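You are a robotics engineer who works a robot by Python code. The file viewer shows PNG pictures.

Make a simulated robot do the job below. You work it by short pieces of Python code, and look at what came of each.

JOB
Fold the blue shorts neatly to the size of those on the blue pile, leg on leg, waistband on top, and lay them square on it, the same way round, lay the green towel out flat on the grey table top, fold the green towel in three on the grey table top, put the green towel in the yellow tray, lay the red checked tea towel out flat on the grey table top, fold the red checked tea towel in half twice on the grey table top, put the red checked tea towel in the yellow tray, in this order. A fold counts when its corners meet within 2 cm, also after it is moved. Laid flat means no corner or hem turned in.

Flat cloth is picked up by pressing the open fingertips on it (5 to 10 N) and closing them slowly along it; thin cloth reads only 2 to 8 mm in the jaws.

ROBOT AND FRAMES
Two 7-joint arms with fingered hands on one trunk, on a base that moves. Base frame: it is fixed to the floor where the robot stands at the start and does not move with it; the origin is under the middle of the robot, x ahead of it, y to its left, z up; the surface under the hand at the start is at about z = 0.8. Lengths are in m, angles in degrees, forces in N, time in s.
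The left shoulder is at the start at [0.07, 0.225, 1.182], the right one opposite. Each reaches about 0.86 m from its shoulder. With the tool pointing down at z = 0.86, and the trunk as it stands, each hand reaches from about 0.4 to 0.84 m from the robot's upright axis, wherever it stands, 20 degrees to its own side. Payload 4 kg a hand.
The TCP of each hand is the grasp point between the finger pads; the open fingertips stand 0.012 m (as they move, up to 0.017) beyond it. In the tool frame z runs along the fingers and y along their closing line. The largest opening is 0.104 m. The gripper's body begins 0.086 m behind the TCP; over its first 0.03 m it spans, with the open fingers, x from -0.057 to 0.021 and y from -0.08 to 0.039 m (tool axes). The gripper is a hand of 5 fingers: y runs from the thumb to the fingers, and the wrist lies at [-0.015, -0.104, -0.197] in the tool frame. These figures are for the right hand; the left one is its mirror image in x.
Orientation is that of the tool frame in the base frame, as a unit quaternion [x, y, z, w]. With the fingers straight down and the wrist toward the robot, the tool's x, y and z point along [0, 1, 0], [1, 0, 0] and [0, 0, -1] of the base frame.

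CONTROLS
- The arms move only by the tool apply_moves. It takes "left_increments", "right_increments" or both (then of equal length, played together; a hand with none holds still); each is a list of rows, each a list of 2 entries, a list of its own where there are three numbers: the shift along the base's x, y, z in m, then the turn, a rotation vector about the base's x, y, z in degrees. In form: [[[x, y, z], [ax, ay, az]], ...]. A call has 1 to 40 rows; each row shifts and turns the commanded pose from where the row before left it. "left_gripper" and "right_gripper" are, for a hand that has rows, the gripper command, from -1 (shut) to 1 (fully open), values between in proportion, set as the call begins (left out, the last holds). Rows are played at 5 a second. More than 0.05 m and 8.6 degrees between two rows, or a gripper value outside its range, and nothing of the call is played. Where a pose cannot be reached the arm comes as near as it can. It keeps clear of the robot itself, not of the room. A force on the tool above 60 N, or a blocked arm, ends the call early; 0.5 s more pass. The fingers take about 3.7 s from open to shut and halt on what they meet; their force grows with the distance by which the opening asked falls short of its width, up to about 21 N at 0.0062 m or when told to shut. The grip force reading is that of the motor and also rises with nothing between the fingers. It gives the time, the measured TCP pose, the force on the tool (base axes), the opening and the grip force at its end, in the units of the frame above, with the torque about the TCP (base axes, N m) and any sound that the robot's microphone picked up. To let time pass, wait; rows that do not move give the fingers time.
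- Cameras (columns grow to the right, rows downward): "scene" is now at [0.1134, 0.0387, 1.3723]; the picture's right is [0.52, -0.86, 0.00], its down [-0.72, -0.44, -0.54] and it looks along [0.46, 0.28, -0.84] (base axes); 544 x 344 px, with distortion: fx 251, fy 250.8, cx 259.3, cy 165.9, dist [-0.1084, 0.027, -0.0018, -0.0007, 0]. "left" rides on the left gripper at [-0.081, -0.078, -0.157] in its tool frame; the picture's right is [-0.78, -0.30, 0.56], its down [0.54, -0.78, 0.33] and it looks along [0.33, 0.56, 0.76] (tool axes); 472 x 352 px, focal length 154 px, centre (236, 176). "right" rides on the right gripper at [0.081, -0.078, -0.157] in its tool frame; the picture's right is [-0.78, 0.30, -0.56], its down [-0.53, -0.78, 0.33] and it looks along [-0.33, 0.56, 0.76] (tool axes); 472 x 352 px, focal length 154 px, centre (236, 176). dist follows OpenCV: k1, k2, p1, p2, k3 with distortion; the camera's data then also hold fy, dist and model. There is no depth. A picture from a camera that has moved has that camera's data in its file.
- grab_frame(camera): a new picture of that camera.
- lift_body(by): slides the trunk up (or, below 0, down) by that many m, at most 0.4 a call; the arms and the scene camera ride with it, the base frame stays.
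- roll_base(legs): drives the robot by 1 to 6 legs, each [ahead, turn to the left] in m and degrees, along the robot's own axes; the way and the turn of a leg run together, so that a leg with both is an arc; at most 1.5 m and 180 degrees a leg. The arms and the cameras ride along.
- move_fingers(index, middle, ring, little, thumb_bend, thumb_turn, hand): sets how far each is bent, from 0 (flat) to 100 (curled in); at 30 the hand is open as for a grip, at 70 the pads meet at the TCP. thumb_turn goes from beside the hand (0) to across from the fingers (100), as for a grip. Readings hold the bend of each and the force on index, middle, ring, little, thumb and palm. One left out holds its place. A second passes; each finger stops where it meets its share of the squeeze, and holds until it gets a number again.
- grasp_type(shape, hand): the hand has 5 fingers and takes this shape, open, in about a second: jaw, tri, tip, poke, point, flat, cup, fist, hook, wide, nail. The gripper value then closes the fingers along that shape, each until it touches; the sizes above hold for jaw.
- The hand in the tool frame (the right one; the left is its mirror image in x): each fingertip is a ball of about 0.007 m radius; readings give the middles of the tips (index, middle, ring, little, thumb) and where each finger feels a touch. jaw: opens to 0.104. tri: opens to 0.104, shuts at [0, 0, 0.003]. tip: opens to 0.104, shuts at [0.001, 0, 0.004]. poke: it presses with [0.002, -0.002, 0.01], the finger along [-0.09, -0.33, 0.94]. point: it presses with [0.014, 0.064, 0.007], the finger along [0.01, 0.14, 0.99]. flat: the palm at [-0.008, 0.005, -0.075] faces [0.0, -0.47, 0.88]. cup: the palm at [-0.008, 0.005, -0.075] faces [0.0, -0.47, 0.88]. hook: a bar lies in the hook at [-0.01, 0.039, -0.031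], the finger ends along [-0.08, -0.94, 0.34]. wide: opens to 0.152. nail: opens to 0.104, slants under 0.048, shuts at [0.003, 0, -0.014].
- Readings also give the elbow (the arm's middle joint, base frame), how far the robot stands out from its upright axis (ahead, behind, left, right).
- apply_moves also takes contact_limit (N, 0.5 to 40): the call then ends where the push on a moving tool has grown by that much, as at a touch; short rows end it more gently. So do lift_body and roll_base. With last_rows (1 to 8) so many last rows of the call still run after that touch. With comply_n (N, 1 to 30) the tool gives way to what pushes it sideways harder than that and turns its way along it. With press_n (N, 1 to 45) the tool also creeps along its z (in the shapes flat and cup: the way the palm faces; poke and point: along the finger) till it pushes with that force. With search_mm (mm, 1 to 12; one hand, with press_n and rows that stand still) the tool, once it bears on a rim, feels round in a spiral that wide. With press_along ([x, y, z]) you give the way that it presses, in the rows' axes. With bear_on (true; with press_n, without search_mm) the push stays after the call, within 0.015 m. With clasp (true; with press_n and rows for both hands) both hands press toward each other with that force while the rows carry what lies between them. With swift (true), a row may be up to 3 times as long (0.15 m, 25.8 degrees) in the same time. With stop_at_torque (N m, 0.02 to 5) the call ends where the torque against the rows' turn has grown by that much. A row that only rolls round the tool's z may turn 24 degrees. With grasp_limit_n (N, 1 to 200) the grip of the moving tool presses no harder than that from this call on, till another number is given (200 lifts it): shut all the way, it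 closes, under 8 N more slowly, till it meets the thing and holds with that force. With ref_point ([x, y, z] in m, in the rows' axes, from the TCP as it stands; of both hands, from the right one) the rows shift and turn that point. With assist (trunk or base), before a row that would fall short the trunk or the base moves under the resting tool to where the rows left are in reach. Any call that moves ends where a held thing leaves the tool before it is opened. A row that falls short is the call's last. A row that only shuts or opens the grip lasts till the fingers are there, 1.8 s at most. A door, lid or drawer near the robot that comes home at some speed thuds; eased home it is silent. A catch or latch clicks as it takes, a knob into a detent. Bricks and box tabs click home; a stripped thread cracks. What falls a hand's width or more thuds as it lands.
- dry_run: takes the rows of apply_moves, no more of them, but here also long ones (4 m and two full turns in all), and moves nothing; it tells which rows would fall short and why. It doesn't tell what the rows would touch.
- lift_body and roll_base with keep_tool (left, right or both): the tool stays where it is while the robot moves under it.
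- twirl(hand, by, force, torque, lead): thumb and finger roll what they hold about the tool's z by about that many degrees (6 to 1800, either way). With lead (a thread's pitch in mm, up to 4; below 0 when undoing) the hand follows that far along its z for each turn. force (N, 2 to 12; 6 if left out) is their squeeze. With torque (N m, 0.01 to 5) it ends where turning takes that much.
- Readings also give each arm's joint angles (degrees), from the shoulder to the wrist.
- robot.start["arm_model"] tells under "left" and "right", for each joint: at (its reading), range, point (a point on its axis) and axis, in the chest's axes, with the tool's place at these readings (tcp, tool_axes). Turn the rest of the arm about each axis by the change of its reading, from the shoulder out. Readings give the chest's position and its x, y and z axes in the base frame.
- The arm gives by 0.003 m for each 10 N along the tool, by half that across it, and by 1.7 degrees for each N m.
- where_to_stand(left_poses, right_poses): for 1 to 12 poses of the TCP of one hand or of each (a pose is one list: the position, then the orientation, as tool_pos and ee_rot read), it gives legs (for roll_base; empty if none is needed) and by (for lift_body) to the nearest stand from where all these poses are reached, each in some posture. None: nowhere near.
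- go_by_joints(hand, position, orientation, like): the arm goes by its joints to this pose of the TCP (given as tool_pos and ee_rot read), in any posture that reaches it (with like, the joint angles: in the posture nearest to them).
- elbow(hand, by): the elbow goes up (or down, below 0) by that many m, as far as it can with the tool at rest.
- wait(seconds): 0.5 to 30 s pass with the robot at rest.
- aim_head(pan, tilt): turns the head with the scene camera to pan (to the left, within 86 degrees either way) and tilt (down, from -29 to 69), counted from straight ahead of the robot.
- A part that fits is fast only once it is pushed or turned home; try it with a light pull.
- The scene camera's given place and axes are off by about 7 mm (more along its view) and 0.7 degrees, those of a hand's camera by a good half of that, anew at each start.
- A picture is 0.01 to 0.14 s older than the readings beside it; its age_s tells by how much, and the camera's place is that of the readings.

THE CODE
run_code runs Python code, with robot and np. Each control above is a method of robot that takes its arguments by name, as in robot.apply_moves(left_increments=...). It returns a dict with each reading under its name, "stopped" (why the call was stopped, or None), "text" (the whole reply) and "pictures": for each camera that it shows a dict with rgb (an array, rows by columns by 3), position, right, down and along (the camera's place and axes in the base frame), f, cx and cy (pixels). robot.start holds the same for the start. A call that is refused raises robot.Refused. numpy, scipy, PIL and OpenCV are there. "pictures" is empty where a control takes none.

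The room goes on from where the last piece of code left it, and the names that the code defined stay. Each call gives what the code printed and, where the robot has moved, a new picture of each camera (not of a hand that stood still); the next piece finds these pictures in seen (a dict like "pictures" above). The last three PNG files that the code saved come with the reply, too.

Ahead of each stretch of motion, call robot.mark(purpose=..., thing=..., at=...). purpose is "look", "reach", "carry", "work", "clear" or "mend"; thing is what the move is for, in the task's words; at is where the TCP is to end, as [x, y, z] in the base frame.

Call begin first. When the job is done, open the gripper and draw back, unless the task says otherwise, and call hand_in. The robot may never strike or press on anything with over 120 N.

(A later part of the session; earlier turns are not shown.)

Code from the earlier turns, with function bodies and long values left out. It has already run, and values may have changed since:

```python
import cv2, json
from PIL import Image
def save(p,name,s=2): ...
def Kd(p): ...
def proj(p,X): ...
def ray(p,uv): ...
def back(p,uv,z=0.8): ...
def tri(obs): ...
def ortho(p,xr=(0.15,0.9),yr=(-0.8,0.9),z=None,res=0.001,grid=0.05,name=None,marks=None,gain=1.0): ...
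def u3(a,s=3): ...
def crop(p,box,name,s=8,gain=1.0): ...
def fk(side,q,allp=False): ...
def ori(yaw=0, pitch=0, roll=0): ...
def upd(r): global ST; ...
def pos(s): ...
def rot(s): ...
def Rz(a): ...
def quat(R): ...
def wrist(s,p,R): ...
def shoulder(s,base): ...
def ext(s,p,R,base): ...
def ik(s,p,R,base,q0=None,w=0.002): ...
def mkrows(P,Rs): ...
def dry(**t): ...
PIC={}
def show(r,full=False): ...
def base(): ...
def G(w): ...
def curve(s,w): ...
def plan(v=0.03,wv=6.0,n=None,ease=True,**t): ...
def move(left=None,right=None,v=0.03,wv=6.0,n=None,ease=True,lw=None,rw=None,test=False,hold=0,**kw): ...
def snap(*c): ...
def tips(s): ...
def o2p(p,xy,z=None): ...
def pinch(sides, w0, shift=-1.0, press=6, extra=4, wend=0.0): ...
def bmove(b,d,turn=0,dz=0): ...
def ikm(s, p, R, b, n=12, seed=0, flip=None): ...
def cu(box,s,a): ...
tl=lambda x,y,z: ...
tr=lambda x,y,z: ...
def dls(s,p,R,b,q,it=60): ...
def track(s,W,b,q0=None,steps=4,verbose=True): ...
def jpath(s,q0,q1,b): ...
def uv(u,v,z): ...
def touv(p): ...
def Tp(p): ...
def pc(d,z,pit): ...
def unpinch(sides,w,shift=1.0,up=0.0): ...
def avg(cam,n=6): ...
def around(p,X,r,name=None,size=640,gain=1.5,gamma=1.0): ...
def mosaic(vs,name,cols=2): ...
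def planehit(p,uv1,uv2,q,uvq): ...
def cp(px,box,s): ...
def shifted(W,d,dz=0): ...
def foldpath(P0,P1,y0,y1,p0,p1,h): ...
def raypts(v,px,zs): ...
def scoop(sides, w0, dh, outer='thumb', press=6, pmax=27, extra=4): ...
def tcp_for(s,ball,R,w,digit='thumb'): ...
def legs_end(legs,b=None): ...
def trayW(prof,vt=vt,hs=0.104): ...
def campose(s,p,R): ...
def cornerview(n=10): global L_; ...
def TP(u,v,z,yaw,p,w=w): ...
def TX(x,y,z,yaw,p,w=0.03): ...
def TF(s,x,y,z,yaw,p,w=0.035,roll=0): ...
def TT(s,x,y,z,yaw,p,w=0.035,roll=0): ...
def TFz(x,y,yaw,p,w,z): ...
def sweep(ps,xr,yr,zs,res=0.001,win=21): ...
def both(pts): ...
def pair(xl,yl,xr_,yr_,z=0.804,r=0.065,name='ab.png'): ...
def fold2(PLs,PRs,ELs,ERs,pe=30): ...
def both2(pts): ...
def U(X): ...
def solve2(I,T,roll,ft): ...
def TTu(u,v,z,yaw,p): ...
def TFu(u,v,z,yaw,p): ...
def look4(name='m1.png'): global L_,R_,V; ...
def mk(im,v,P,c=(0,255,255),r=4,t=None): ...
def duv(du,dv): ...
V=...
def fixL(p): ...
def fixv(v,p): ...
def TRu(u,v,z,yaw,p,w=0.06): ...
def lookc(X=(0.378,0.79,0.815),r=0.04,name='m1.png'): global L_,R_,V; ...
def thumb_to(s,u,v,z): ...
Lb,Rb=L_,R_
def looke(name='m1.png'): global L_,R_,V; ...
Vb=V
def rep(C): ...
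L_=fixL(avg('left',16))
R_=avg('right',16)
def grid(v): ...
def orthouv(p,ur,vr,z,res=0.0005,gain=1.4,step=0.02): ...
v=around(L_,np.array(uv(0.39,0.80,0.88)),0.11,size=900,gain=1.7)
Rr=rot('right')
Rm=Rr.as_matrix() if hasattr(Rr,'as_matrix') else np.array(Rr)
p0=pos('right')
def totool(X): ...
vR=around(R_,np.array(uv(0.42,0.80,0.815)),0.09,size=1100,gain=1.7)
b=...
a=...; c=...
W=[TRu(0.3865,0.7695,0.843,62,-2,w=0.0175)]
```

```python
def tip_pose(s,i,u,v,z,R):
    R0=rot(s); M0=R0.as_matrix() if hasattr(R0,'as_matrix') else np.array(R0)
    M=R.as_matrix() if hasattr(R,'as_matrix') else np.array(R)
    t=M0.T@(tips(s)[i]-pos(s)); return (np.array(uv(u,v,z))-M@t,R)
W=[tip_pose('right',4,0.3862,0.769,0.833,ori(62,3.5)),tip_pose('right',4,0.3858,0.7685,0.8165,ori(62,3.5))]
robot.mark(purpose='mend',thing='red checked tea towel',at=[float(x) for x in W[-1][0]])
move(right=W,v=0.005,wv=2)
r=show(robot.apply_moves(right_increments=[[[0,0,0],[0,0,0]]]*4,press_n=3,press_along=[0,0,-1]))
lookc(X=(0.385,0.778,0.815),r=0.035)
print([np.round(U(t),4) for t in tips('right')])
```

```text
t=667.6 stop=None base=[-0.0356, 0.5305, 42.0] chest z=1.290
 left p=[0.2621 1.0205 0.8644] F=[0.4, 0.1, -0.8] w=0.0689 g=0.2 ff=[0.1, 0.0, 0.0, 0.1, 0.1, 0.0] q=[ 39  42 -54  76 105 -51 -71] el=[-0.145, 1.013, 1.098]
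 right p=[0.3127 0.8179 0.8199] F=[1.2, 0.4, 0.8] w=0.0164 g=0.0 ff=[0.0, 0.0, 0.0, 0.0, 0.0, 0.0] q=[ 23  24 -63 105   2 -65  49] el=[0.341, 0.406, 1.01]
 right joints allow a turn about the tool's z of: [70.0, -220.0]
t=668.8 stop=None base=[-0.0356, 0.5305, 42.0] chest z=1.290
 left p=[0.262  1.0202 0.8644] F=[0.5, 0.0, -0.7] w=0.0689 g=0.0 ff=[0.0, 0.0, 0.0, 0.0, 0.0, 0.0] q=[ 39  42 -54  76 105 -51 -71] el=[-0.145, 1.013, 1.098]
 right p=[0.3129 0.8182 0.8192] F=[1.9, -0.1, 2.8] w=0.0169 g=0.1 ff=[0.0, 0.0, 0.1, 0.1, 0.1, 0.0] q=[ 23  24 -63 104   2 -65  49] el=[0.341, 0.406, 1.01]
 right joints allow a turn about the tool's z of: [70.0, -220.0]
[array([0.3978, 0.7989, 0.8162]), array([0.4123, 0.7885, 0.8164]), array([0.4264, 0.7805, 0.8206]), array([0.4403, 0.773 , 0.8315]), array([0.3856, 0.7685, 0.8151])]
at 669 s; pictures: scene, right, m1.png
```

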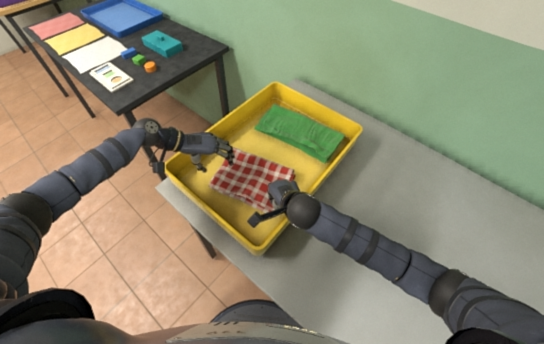

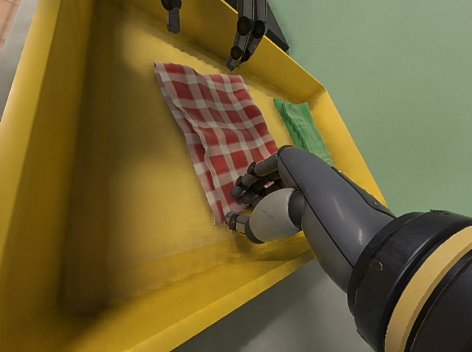

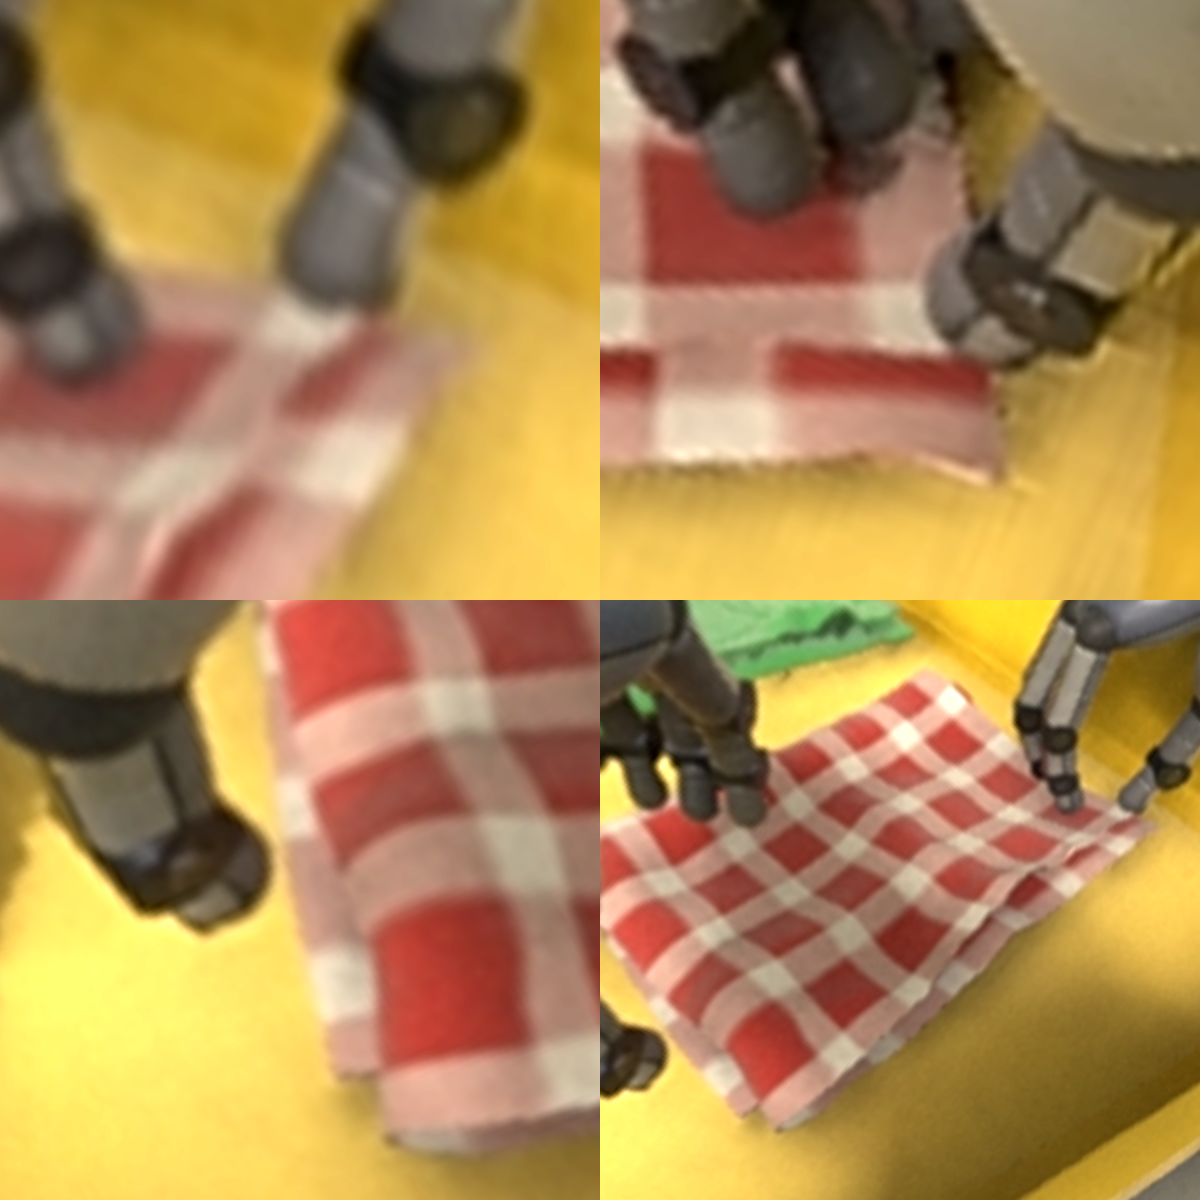

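```python
robot.mark(purpose='mend',thing='red checked tea towel',at=[float(x) for x in pos('right')])
r=show(robot.apply_moves(right_increments=[[[0,0,0],[0,0,0]]]*5,right_gripper=G(0.013)))
lookc(X=(0.385,0.778,0.815),r=0.035)
print([np.round(U(t),4) for t in tips('right')])
```

```text
t=670.4 stop=stopped in row 4 (right hand): the held thing left the tool; the commanded pose is now the measured one base=[-0.0356, 0.5305, 42.0] chest z=1.290
 left p=[0.2619 1.0205 0.8644] F=[0.4, 0.1, -0.7] w=0.0689 g=0.1 ff=[0.0, 0.1, 0.1, 0.0, 0.0, 0.0] q=[ 39  42 -54  76 105 -51 -71] el=[-0.145, 1.013, 1.098]
 right p=[0.3131 0.8193 0.8206] F=[1.3, 1.5, 2.4] w=0.0127 g=0.0 ff=[0.0, 0.0, 0.0, 0.1, 0.0, 0.1] q=[ 23  24 -63 104   2 -65  48] el=[0.341, 0.407, 1.01]
 right joints allow a turn about the tool's z of: [70.0, -220.0] | stopped in row 4 (right hand): the held thing left the tool; the commanded pose is now the measured one
[array([0.398 , 0.7985, 0.8179]), array([0.412 , 0.789 , 0.8169]), array([0.427 , 0.7801, 0.8219]), array([0.4393, 0.7717, 0.833 ]), array([0.387 , 0.7708, 0.8163])]
at 670 s; pictures: scene, right, m1.png
```

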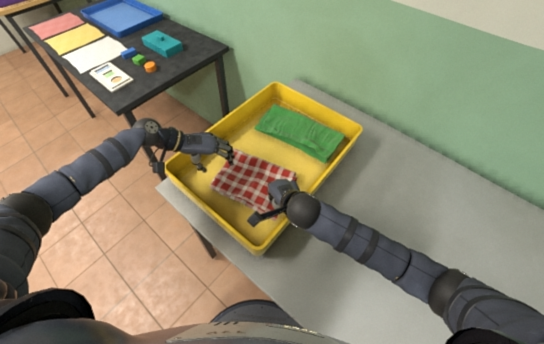

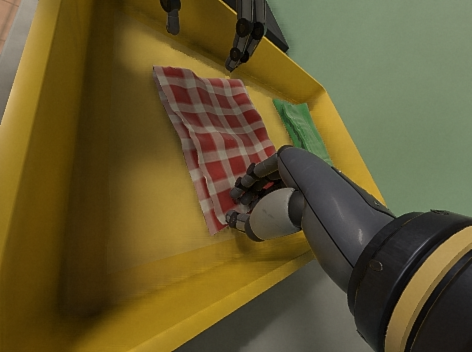

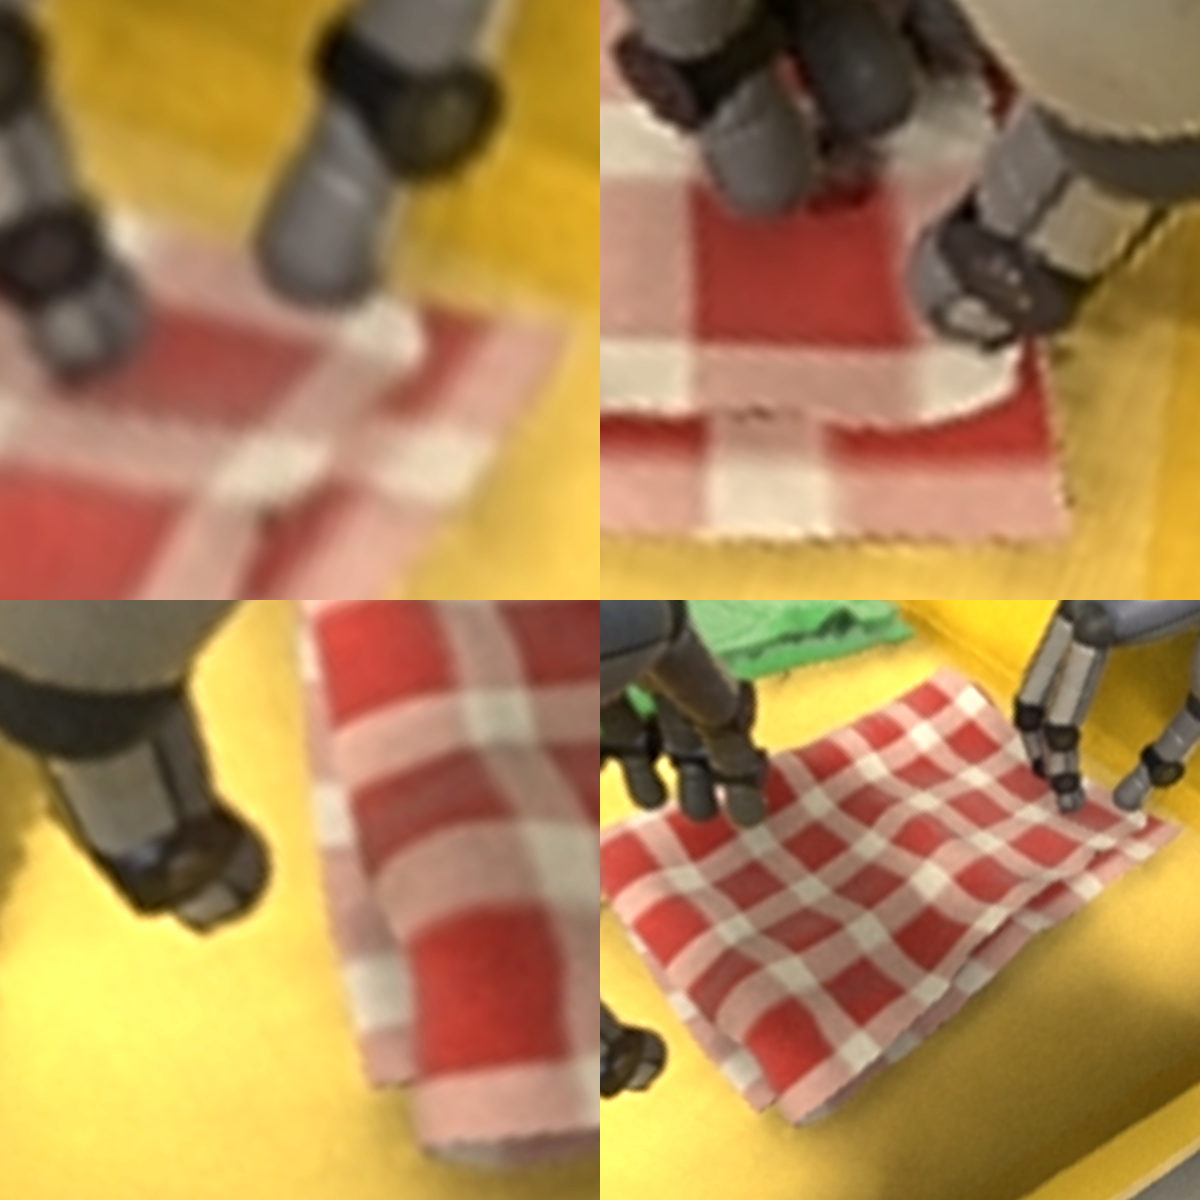

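```python
C={}
for nm,a,b in [('c',(577,322),(468,530)),('d',(418,328),(413,385))]:
    X,e=tri([(V[0],a),(V[1],b)]); C[nm]=U(X); print(e)
rep(C)
X=np.array(uv(0.378,0.768,0.815))
L_=fixL(avg('left',16));R_=avg('right',16)
A_=around(L_,X,0.03,size=800,gain=1.7);B_=around(R_,X,0.03,size=800,gain=1.7)
Image.fromarray(np.hstack([grid(A_),grid(B_)])).save('z.png')
```

```text
[np.float64(0.0006364145408189872), np.float64(0.0006364145408188227)]
[np.float64(0.001599682793305908), np.float64(0.0015996827933059087)]
c [0.3621 0.7545 0.8087]
d [0.3798 0.7636 0.8064]
cd plan 2.0 3D 2.0 |
at 670 s; pictures: z.png
```

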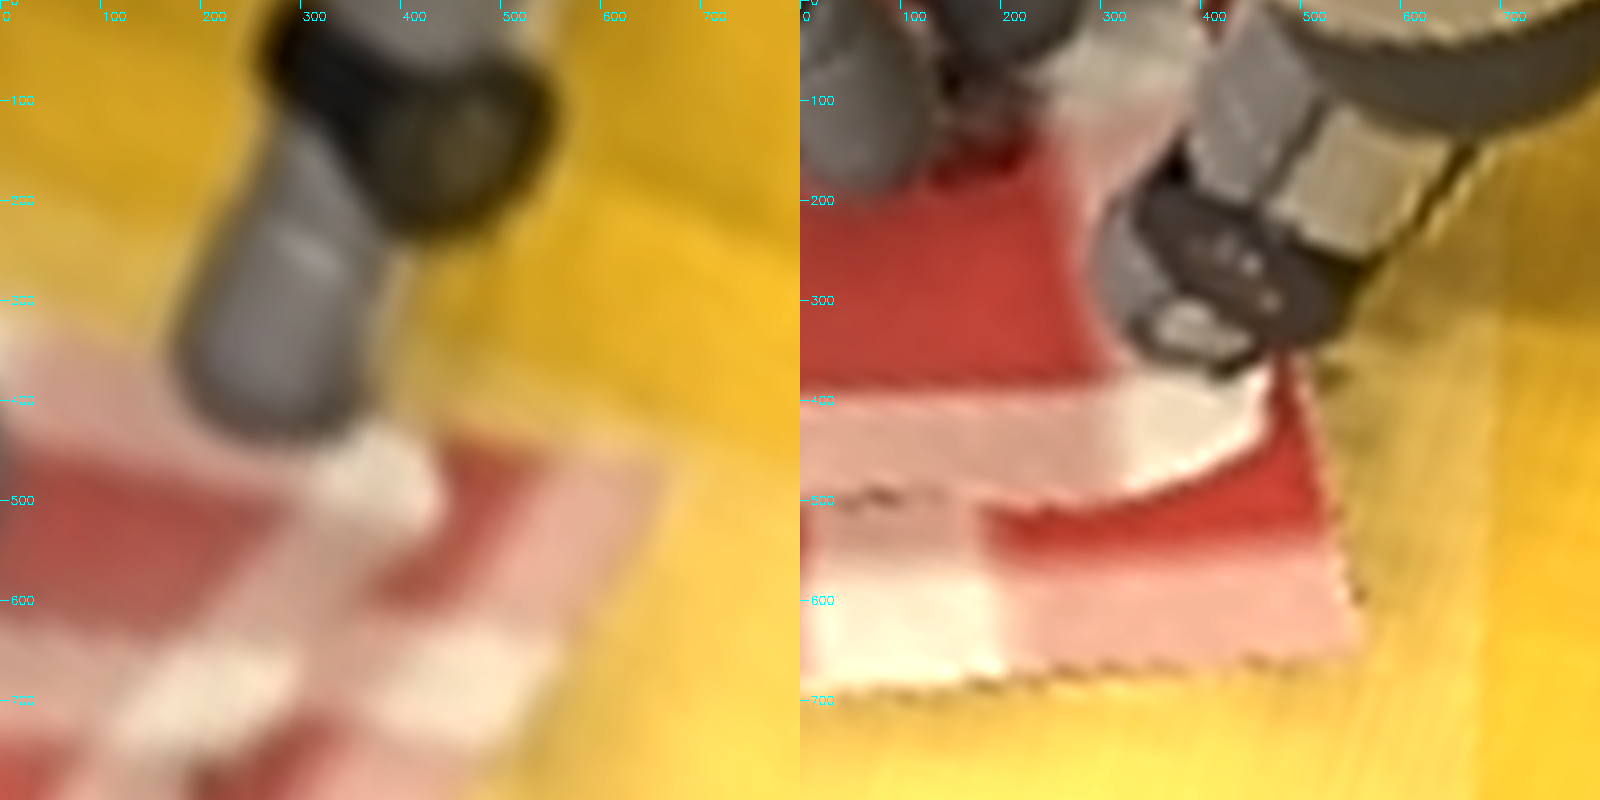

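```python
W=[(pos('right')+np.array([0,0,0.012]),None),(pos('right')+duv(0.004,0.006)+np.array([0,0,0.027]),None)]
robot.mark(purpose='clear',thing='red checked tea towel',at=[float(x) for x in W[-1][0]])
move(right=W,v=0.007,hold=1)
def lookz(X=(0.378,0.768,0.815),r=0.03):
    global L_,R_,A_,B_
    X=np.array(uv(*X))
    L_=fixL(avg('left',16));R_=avg('right',16)
    A_=around(L_,X,r,size=800,gain=1.7);B_=around(R_,X,r,size=800,gain=1.7)
    Image.fromarray(np.hstack([grid(A_),grid(B_)])).save('z.png')
lookz()
print([np.round(U(t),4) for t in tips('right')])
```

```text
t=672.3 stop=None base=[-0.0356, 0.5305, 42.0] chest z=1.290
 left p=[0.2621 1.0205 0.8644] F=[0.6, -0.1, -0.8] w=0.0689 g=0.0 ff=[0.0, 0.0, 0.0, 0.0, 0.0, 0.0] q=[ 39  42 -54  76 105 -51 -71] el=[-0.145, 1.013, 1.098]
 right p=[0.3165 0.8254 0.8464] F=[-0.4, 1.3, -1.0] w=0.0127 g=0.1 ff=[0.0, 0.0, 0.1, 0.0, 0.0, 0.0] q=[ 25  24 -62 107   4 -69  47] el=[0.347, 0.415, 1.014]
 right joints allow a turn about the tool's z of: [70.0, -220.0]
[array([0.402 , 0.8042, 0.8437]), array([0.4161, 0.794 , 0.8431]), array([0.431 , 0.7858, 0.8477]), array([0.4433, 0.7774, 0.8588]), array([0.392 , 0.7775, 0.8425])]
at 672 s; pictures: scene, right, z.png
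```

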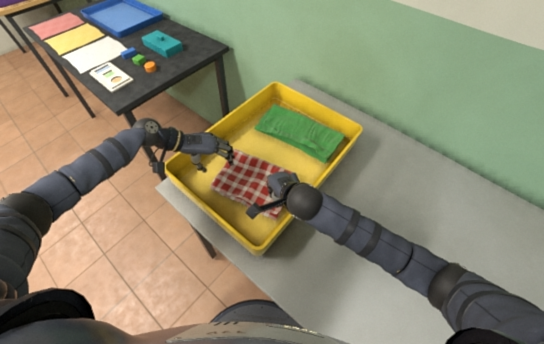

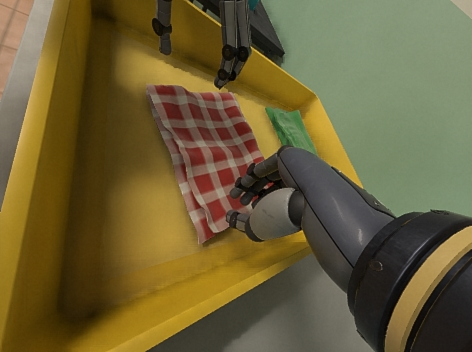

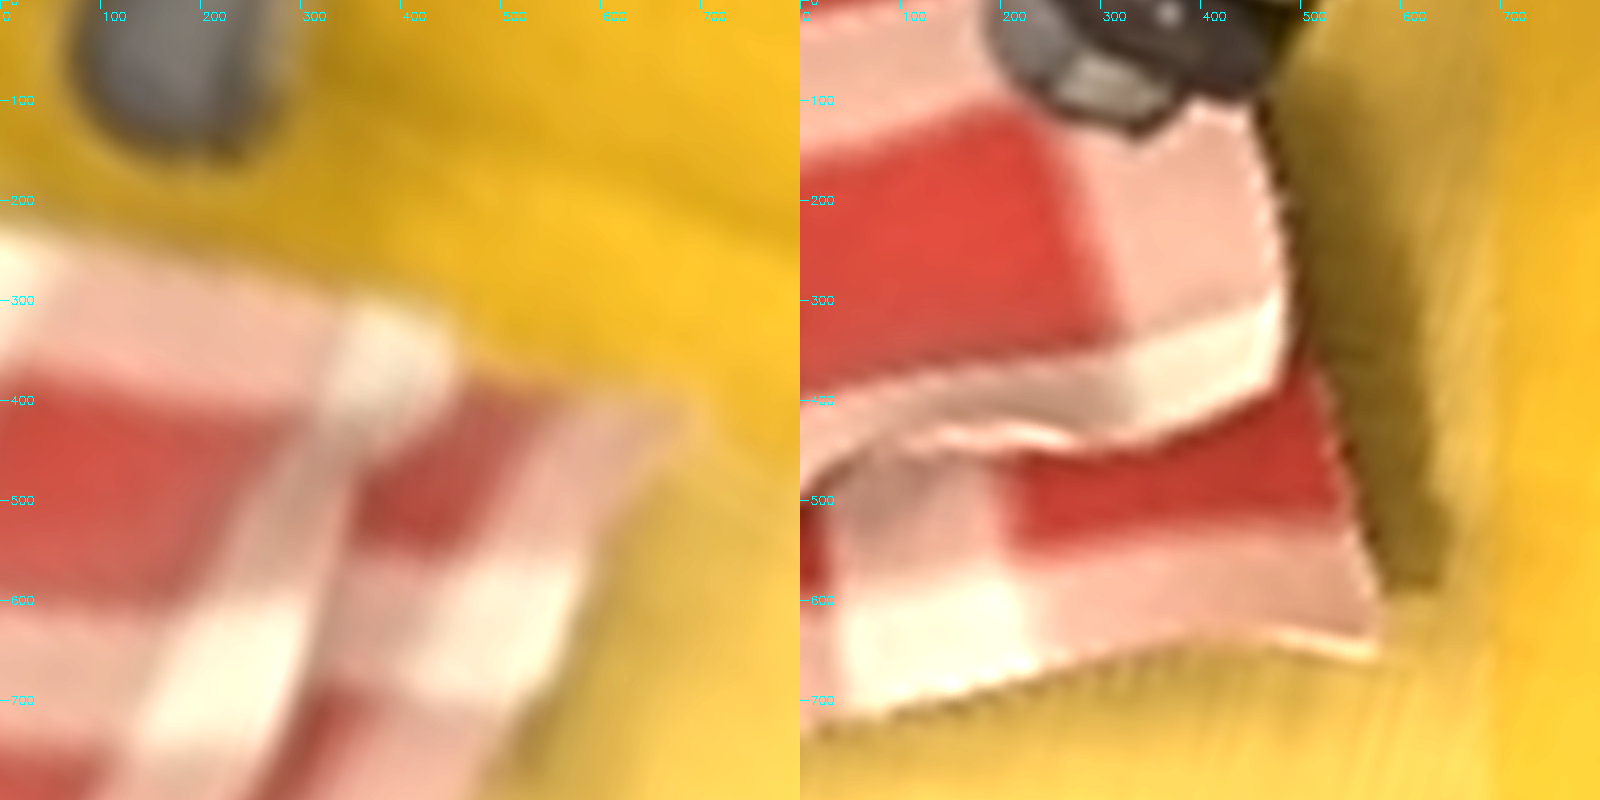

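```python
C={}
for nm,a,b in [('c',(705,410),(580,655)),('d',(462,345),(482,380))]:
    X,e=tri([(A_,a),(B_,b)]); C[nm]=U(X); print(e)
rep(C)
P={'hem@strip':((345,295),(475,290)),'red0':((290,428),(320,335)),'side@strip':((385,455),(335,445)),'side w1':((315,595),(10,475)),'c w':((590,540),(240,680))}
for k,(a,b) in P.items():
    X,e=tri([(A_,a),(B_,b)]); print('%-10s'%k,np.round(U(X),4),np.round(e[0],4))
# epipolar line of d's tip from R drawn into L
im=A_['rgb'].copy()
for z in np.arange(0.808,0.826,0.002):
    Xp=back(B_,[(482,380)],z)[0]; q=proj(A_,Xp)[0]; cv2.circle(im,(int(q[0]),int(q[1])),3,(0,0,255),-1); cv2.putText(im,'%.3f'%z,(int(q[0])+6,int(q[1])),0,0.4,(0,0,255),1)
S_=avg('scene',12)
v3=around(S_,np.array(uv(0.39,0.79,0.815)),0.06,size=800,gain=1.2)
Image.fromarray(np.hstack([im,v3['rgb']])).save('z.png')
```

```text
[np.float64(0.00033363681126290706), np.float64(0.0003336368112629524)]
[np.float64(0.001055719992583994), np.float64(0.0010557199925840918)]
c [0.3596 0.7541 0.813 ]
d [0.3778 0.762  0.8173]
cd plan 2.0 3D 2.0 | 
hem@strip  [0.3863 0.7632 0.8185] 0.0003
red0       [0.3838 0.7748 0.8139] 0.0001
side@strip [0.3756 0.7731 0.8132] 0.0006
side w1    [0.3674 0.7958 0.8182] 0.0009
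c w        [0.3546 0.7782 0.8168] 0.0005
at 672 s; pictures: z.png
```

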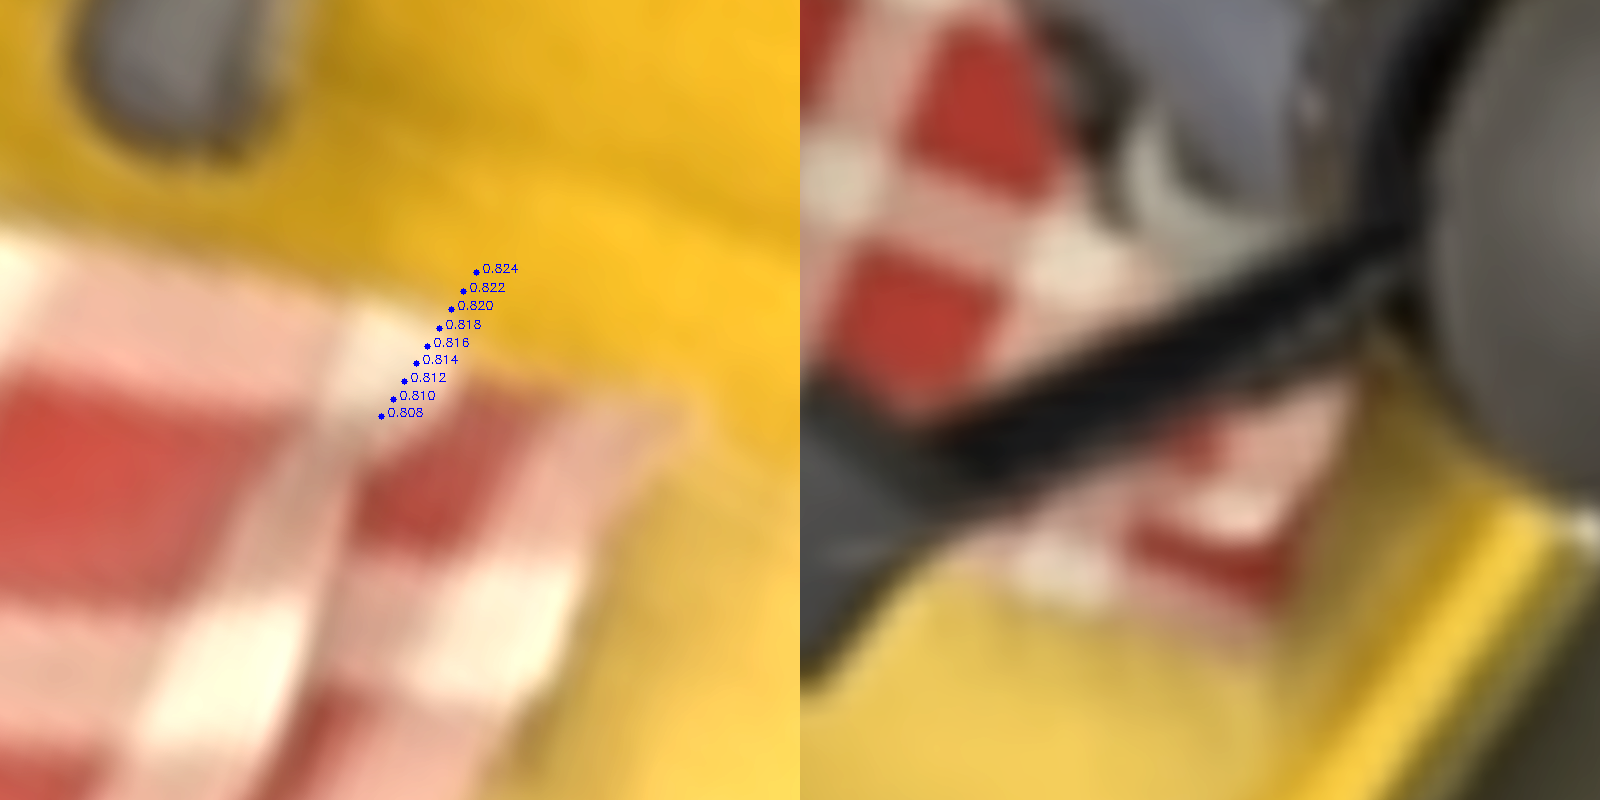

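```python
Image.fromarray(np.hstack([around(L_,np.array(uv(0.48,0.80,0.815)),0.05,size=700,gain=1.6)['rgb'],orthouv(L_,(0.28,0.56),(0.73,1.06),0.813,res=0.0004,gain=1.6)[:700]])).save('z.png')
WR=[TRu(0.44,0.785,0.85,82,8,w=0.06),TRu(0.495,0.79,0.842,103,14,w=0.06)]
def TFl(u,v,z,yaw,p,w=0.07): return TF('left',*uv(u,v,z),yaw,p,w=w)
WL=[TFl(0.39,0.88,0.865,-50,0),TFl(0.402,0.779,0.84,-70,-14)]
move(right=WR,left=WL,test=True)
```

```text
10 rows: every row is in reach
at 672 s; pictures: scene, z.png
```

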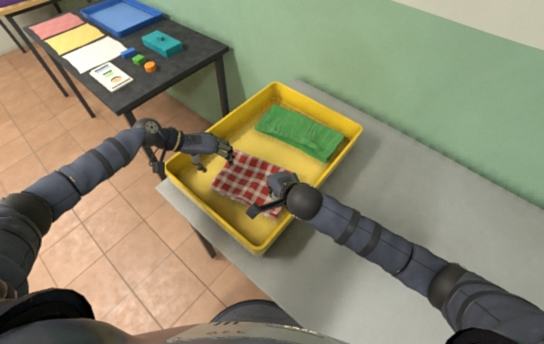

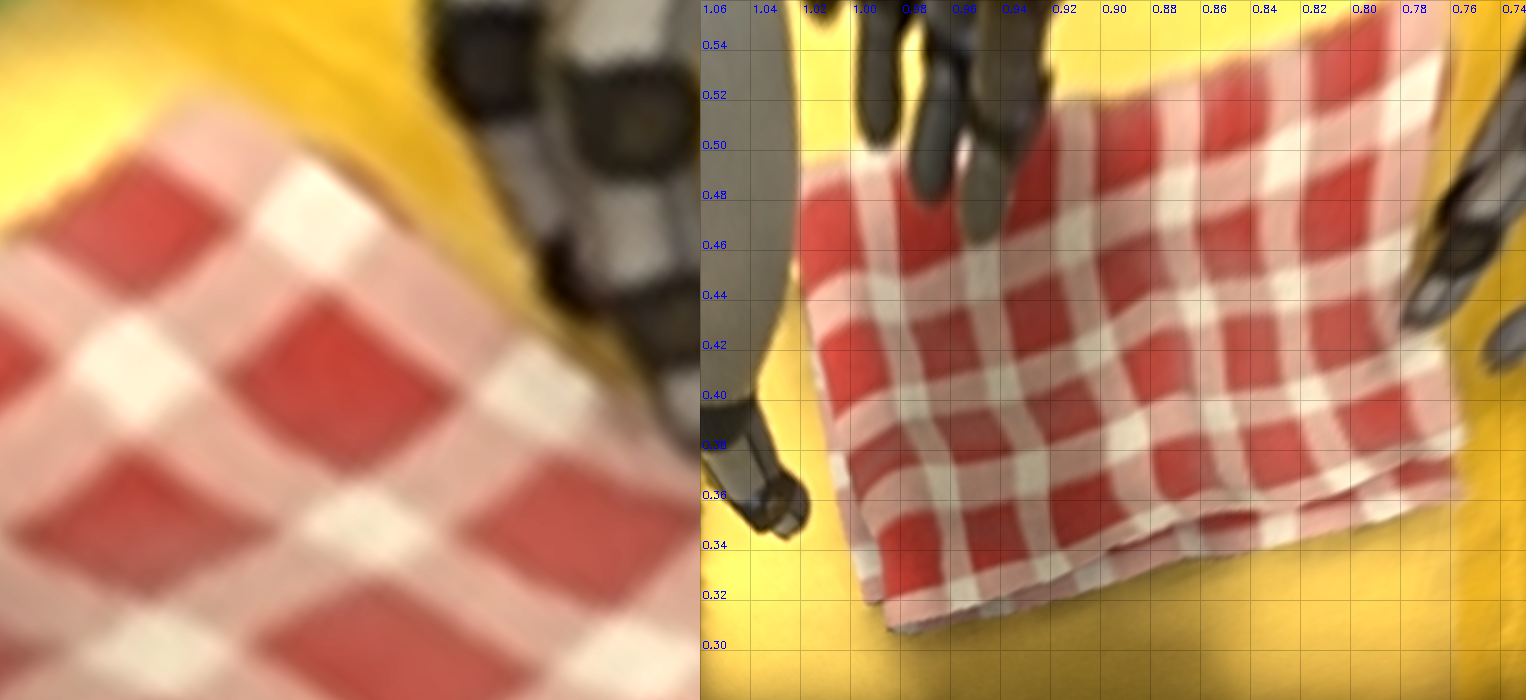

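```python
WR=[TRu(0.45,0.79,0.856,84,8,w=0.06),TRu(0.507,0.803,0.85,103,14,w=0.06)]
WL=[TFl(0.395,0.89,0.868,-50,0),TFl(0.398,0.792,0.846,-70,-14)]
move(right=WR,left=WL,n=14,test=True)
robot.mark(purpose='mend',thing='red checked tea towel',at=[float(x) for x in WR[-1][0]])
move(right=WR,left=WL,n=14,rw=0.06,hold=1)
def look2(r=0.035,name='m1.png'):
    global L_,R_,V
    L_=fixL(avg('left',12));R_=avg('right',12)
    X=np.array(uv(0.375,0.765,0.815));Y=np.array(uv(0.505,0.79,0.815))
    V=[around(L_,X,r,size=700,gain=1.7),around(R_,X,r,size=700,gain=1.7),around(L_,Y,0.045,size=700,gain=1.7),around(R_,Y,0.045,size=700,gain=1.7)]
    mosaic(V,name)
look2()
for s in ('left','right'): print([np.round(U(t),4) for t in tips(s)])
print(np.round(U(L_['position']),3),np.round(U(R_['position']),3))
```

```text
14 rows: every row is in reach
t=675.5 stop=None base=[-0.0356, 0.5305, 42.0] chest z=1.291
 left p=[0.2994 0.8654 0.8604] F=[0.9, 0.2, -0.1] w=0.0689 g=0.1 ff=[0.1, 0.0, 0.0, 0.0, 0.0, 0.1] q=[ 56  21 -78  82  78 -71 -57] el=[-0.003, 0.995, 1.118]
 right p=[0.4149 0.8859 0.8613] F=[0.3, 0.2, -0.5] w=0.0580 g=0.0 ff=[0.0, 0.0, 0.1, 0.0, 0.0, 0.0] q=[ 50  31 -74  79  82 -29 -31] el=[0.438, 0.444, 1.106]
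 left joints allow a turn about the tool's z of: [90.0, -160.0] | right joints allow a turn about the tool's z of: [0.0, -100.0]
[array([0.3895, 0.7906, 0.8469]), array([0.4066, 0.7947, 0.846 ]), array([0.4235, 0.7978, 0.8491]), array([0.4388, 0.7969, 0.8623]), array([0.3758, 0.8726, 0.8679])]
[array([0.4922, 0.8752, 0.8672]), array([0.5098, 0.8772, 0.8665]), array([0.5265, 0.8775, 0.8695]), array([0.5412, 0.8797, 0.8829]), array([0.5077, 0.8022, 0.8494])]
[0.298 0.847 1.032] [0.437 0.716 0.995]
at 676 s; pictures: scene, right, left, m1.png
```

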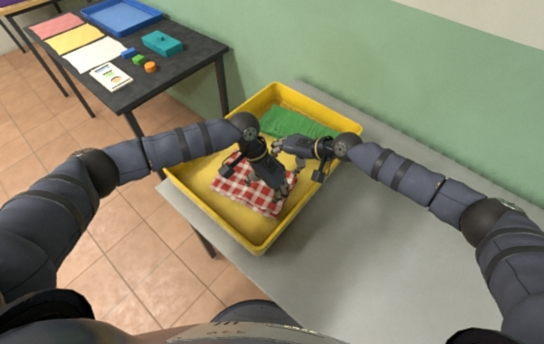

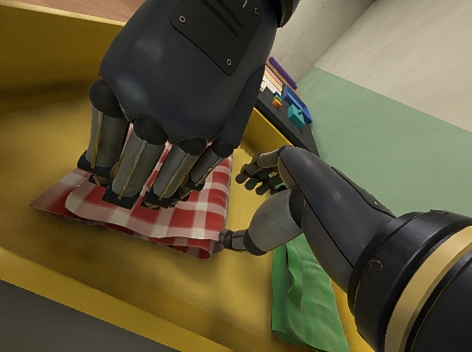

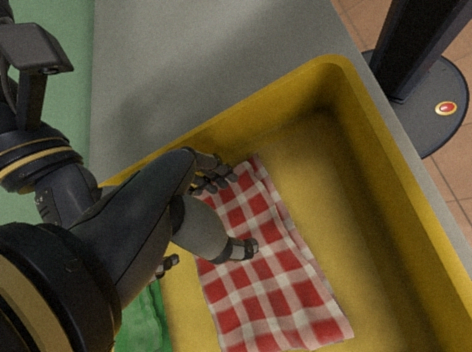

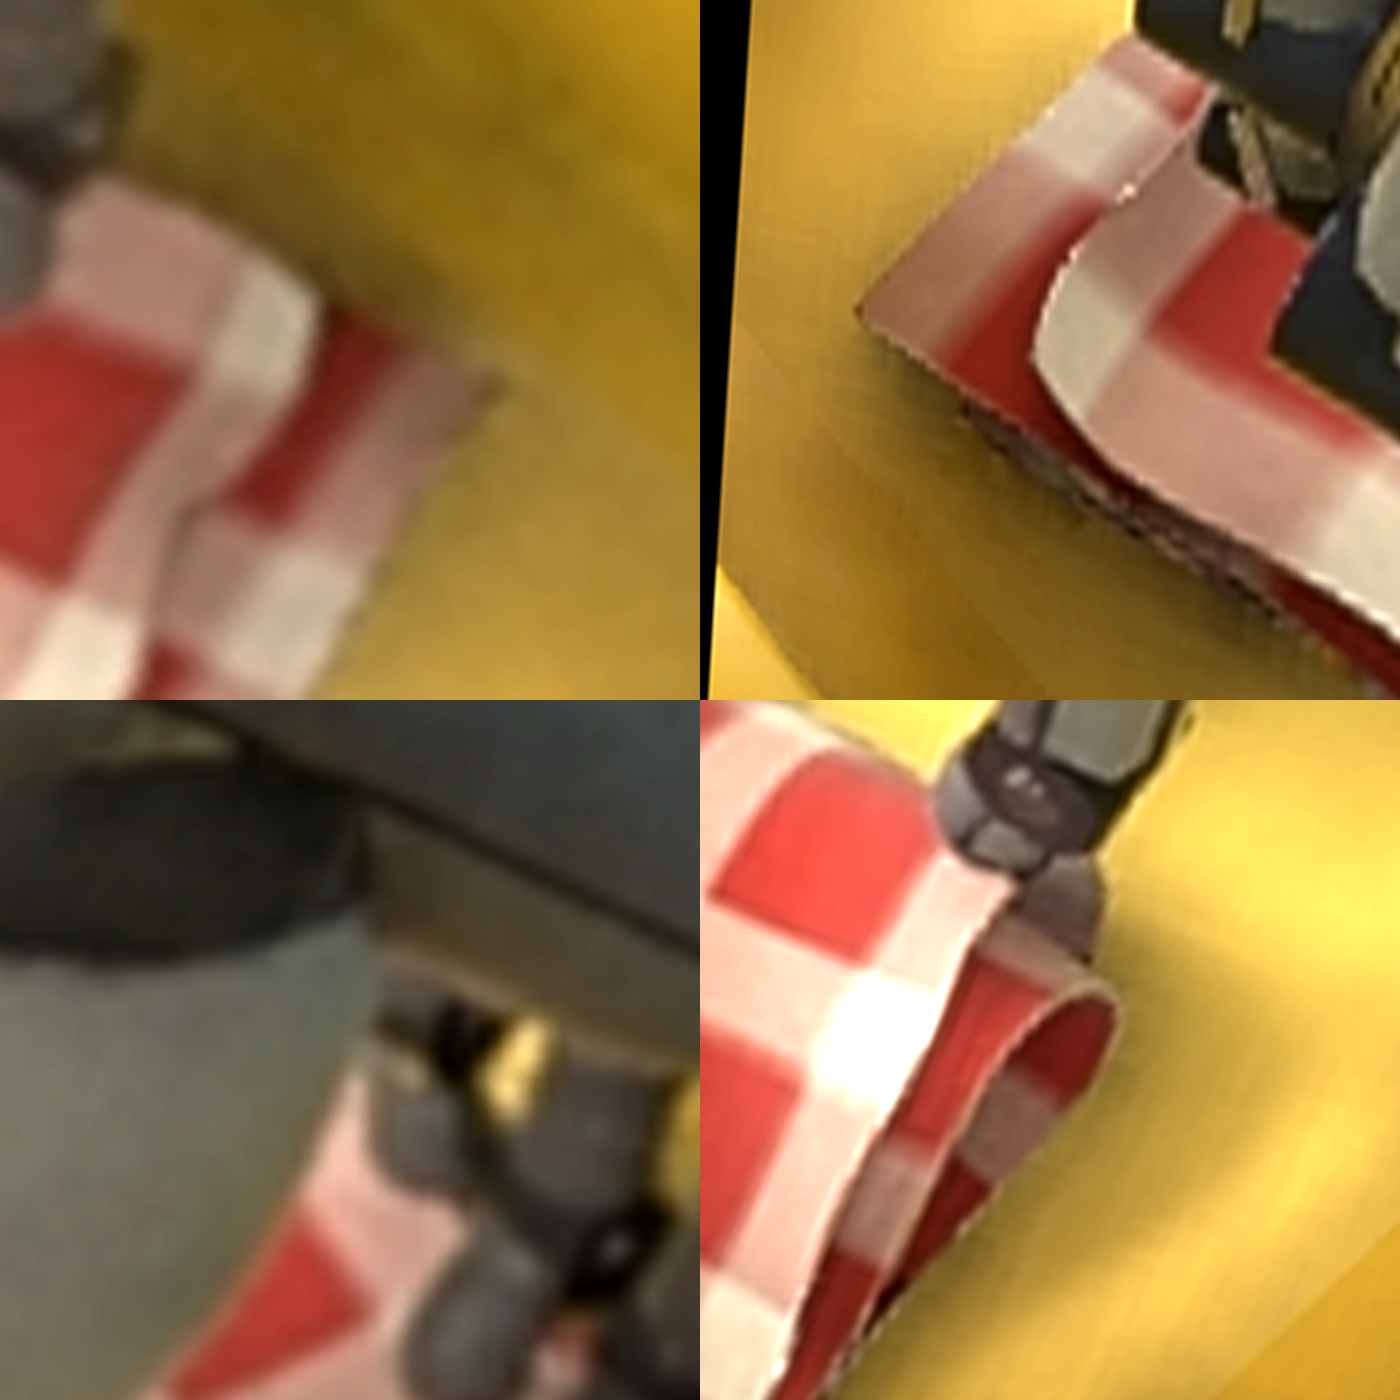

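```python
L_=fixL(avg('left',25));R_=avg('right',25);S_=avg('scene',25)
X=np.array(uv(0.378,0.764,0.815))
A_=around(L_,X,0.022,size=660,gain=2.2,gamma=0.9);B_=around(R_,X,0.022,size=660,gain=2.4,gamma=0.8);C_=around(S_,X,0.035,size=660,gain=1.3)
Image.fromarray(np.hstack([grid(A_),grid(B_),grid(C_)])).save('z.png')
```

```text
at 676 s; pictures: z.png
```

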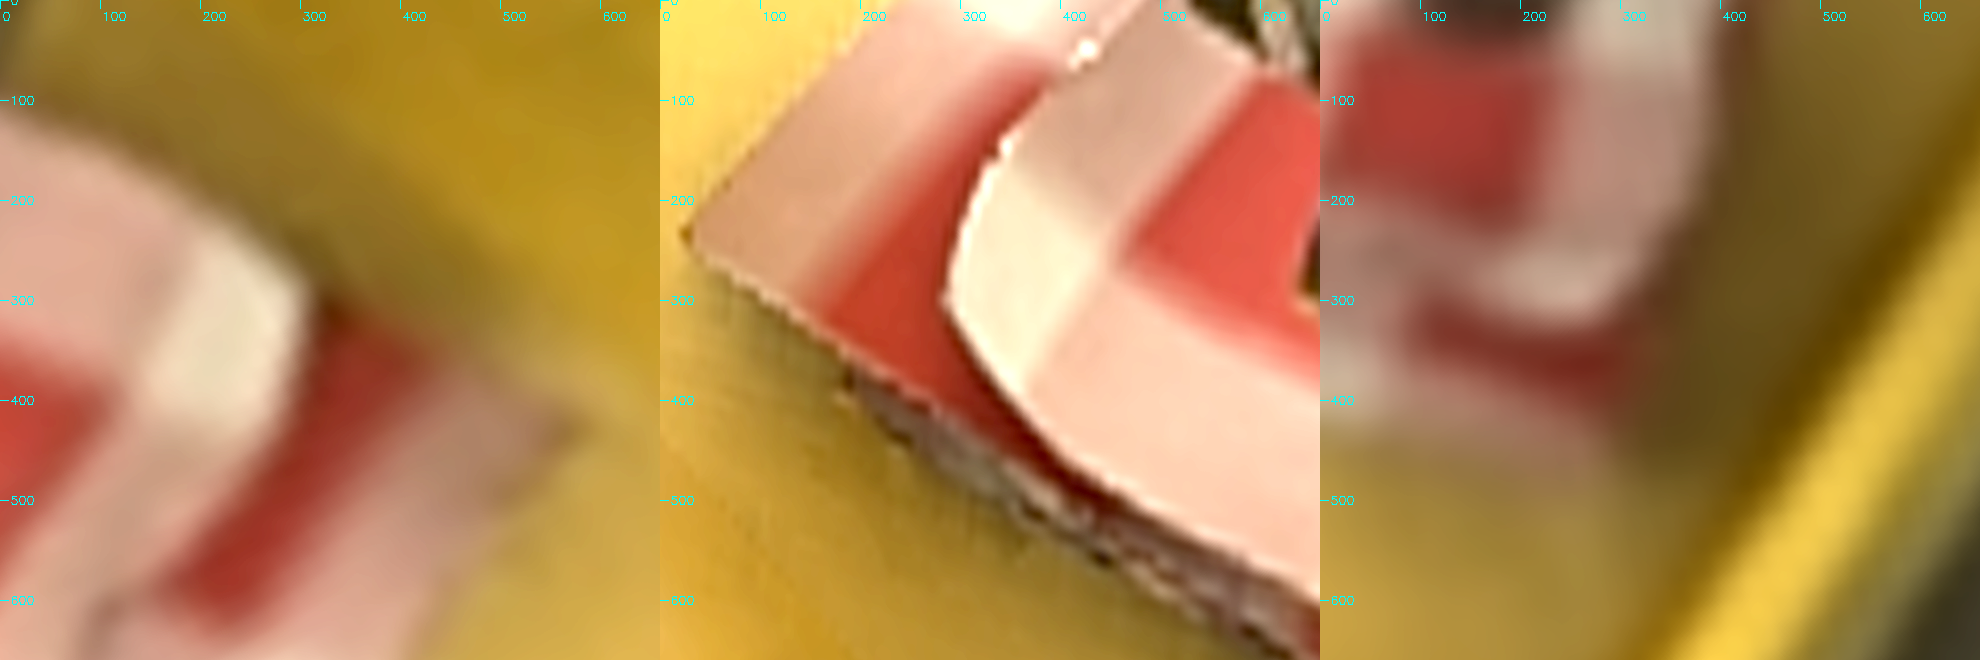

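```python
P={'point':((310,290),(283,298)),'hem@strip':((205,225),(362,400)),'red0':((115,395),(450,265)),'side@strip':((262,440),(322,175)),'c tip':((590,420),(22,235)),'c strip@hem':((435,365),(150,312))}
Q={}
for k,(a,b) in P.items():
    X,e=tri([(A_,a),(B_,b)]); Q[k]=U(X); print('%-12s'%k,np.round(U(X),4),np.round(e[0],4))
for i,j in [('point','hem@strip'),('point','side@strip'),('red0','hem@strip'),('red0','side@strip'),('point','red0'),('hem@strip','side@strip'),('c tip','c strip@hem')]:
    print(i,j,round(100*np.linalg.norm(Q[i]-Q[j]),2))
# earlier flat look of the same corner for comparison
print(len(Vb),[k for k in PIC])
im0=around(Rb,np.array(uv(0.386,0.778,0.817)),0.022,size=660,gain=1.7)
Image.fromarray(np.hstack([grid(im0),grid(around(R_,np.array(uv(0.378,0.764,0.815)),0.022,size=660,gain=1.5))])).save('z.png')
print('a',np.round(U(back(B_,[(178,395)],0.807)[0]),4))
```

```text
point        [0.3777 0.7635 0.8204] 0.0021
hem@strip    [0.3864 0.7638 0.8188] 0.0027
red0         [0.3823 0.7757 0.8162] 0.0033
side@strip   [0.3724 0.7723 0.8187] 0.003
c tip        [0.3603 0.7547 0.8132] 0.0022
c strip@hem  [0.3704 0.7584 0.8126] 0.0026
point hem@strip 0.89
point side@strip 1.04
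red0 hem@strip 1.29
red0 side@strip 1.08
point red0 1.37
hem@strip side@strip 1.64
c tip c strip@hem 1.08
4 ['scene', 'left', 'right']
a [0.3727 0.7553 0.807 ]
at 676 s; pictures: z.png
```

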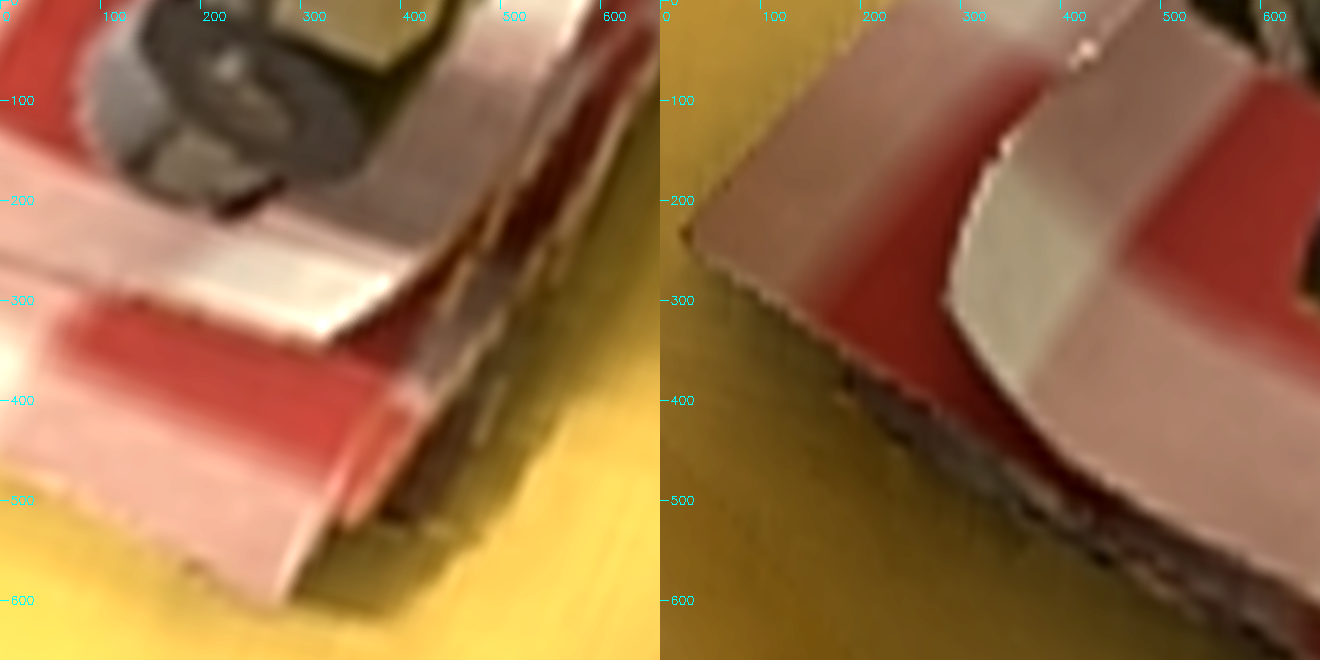

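```python
fr=[robot.grab_frame(camera='right') for _ in range(30)]
def getrgb(f): return f['pictures']['right']['rgb'] if 'pictures' in f else f['rgb']
M=np.mean([getrgb(f).astype(float) for f in fr],0)
q=proj(R_,np.array(uv(0.378,0.764,0.818)))[0]; print(q)
x0,y0=int(q[0])-40,int(q[1])-35
cr=M[y0:y0+70,x0:x0+80]
big=cv2.resize(cr,None,fx=11,fy=11,interpolation=cv2.INTER_LANCZOS4)
g=cv2.resize(cr.mean(2),None,fx=11,fy=11,interpolation=cv2.INTER_LANCZOS4)
g=np.clip((g-40)/(135-40)*255,0,255)
Image.fromarray(np.hstack([np.clip(big*1.7,0,255),np.repeat(g[...,None],3,2)]).astype(np.uint8)).save('z.png')
```

```text
[ 69.5096 206.2184]
at 676 s; pictures: z.png
```

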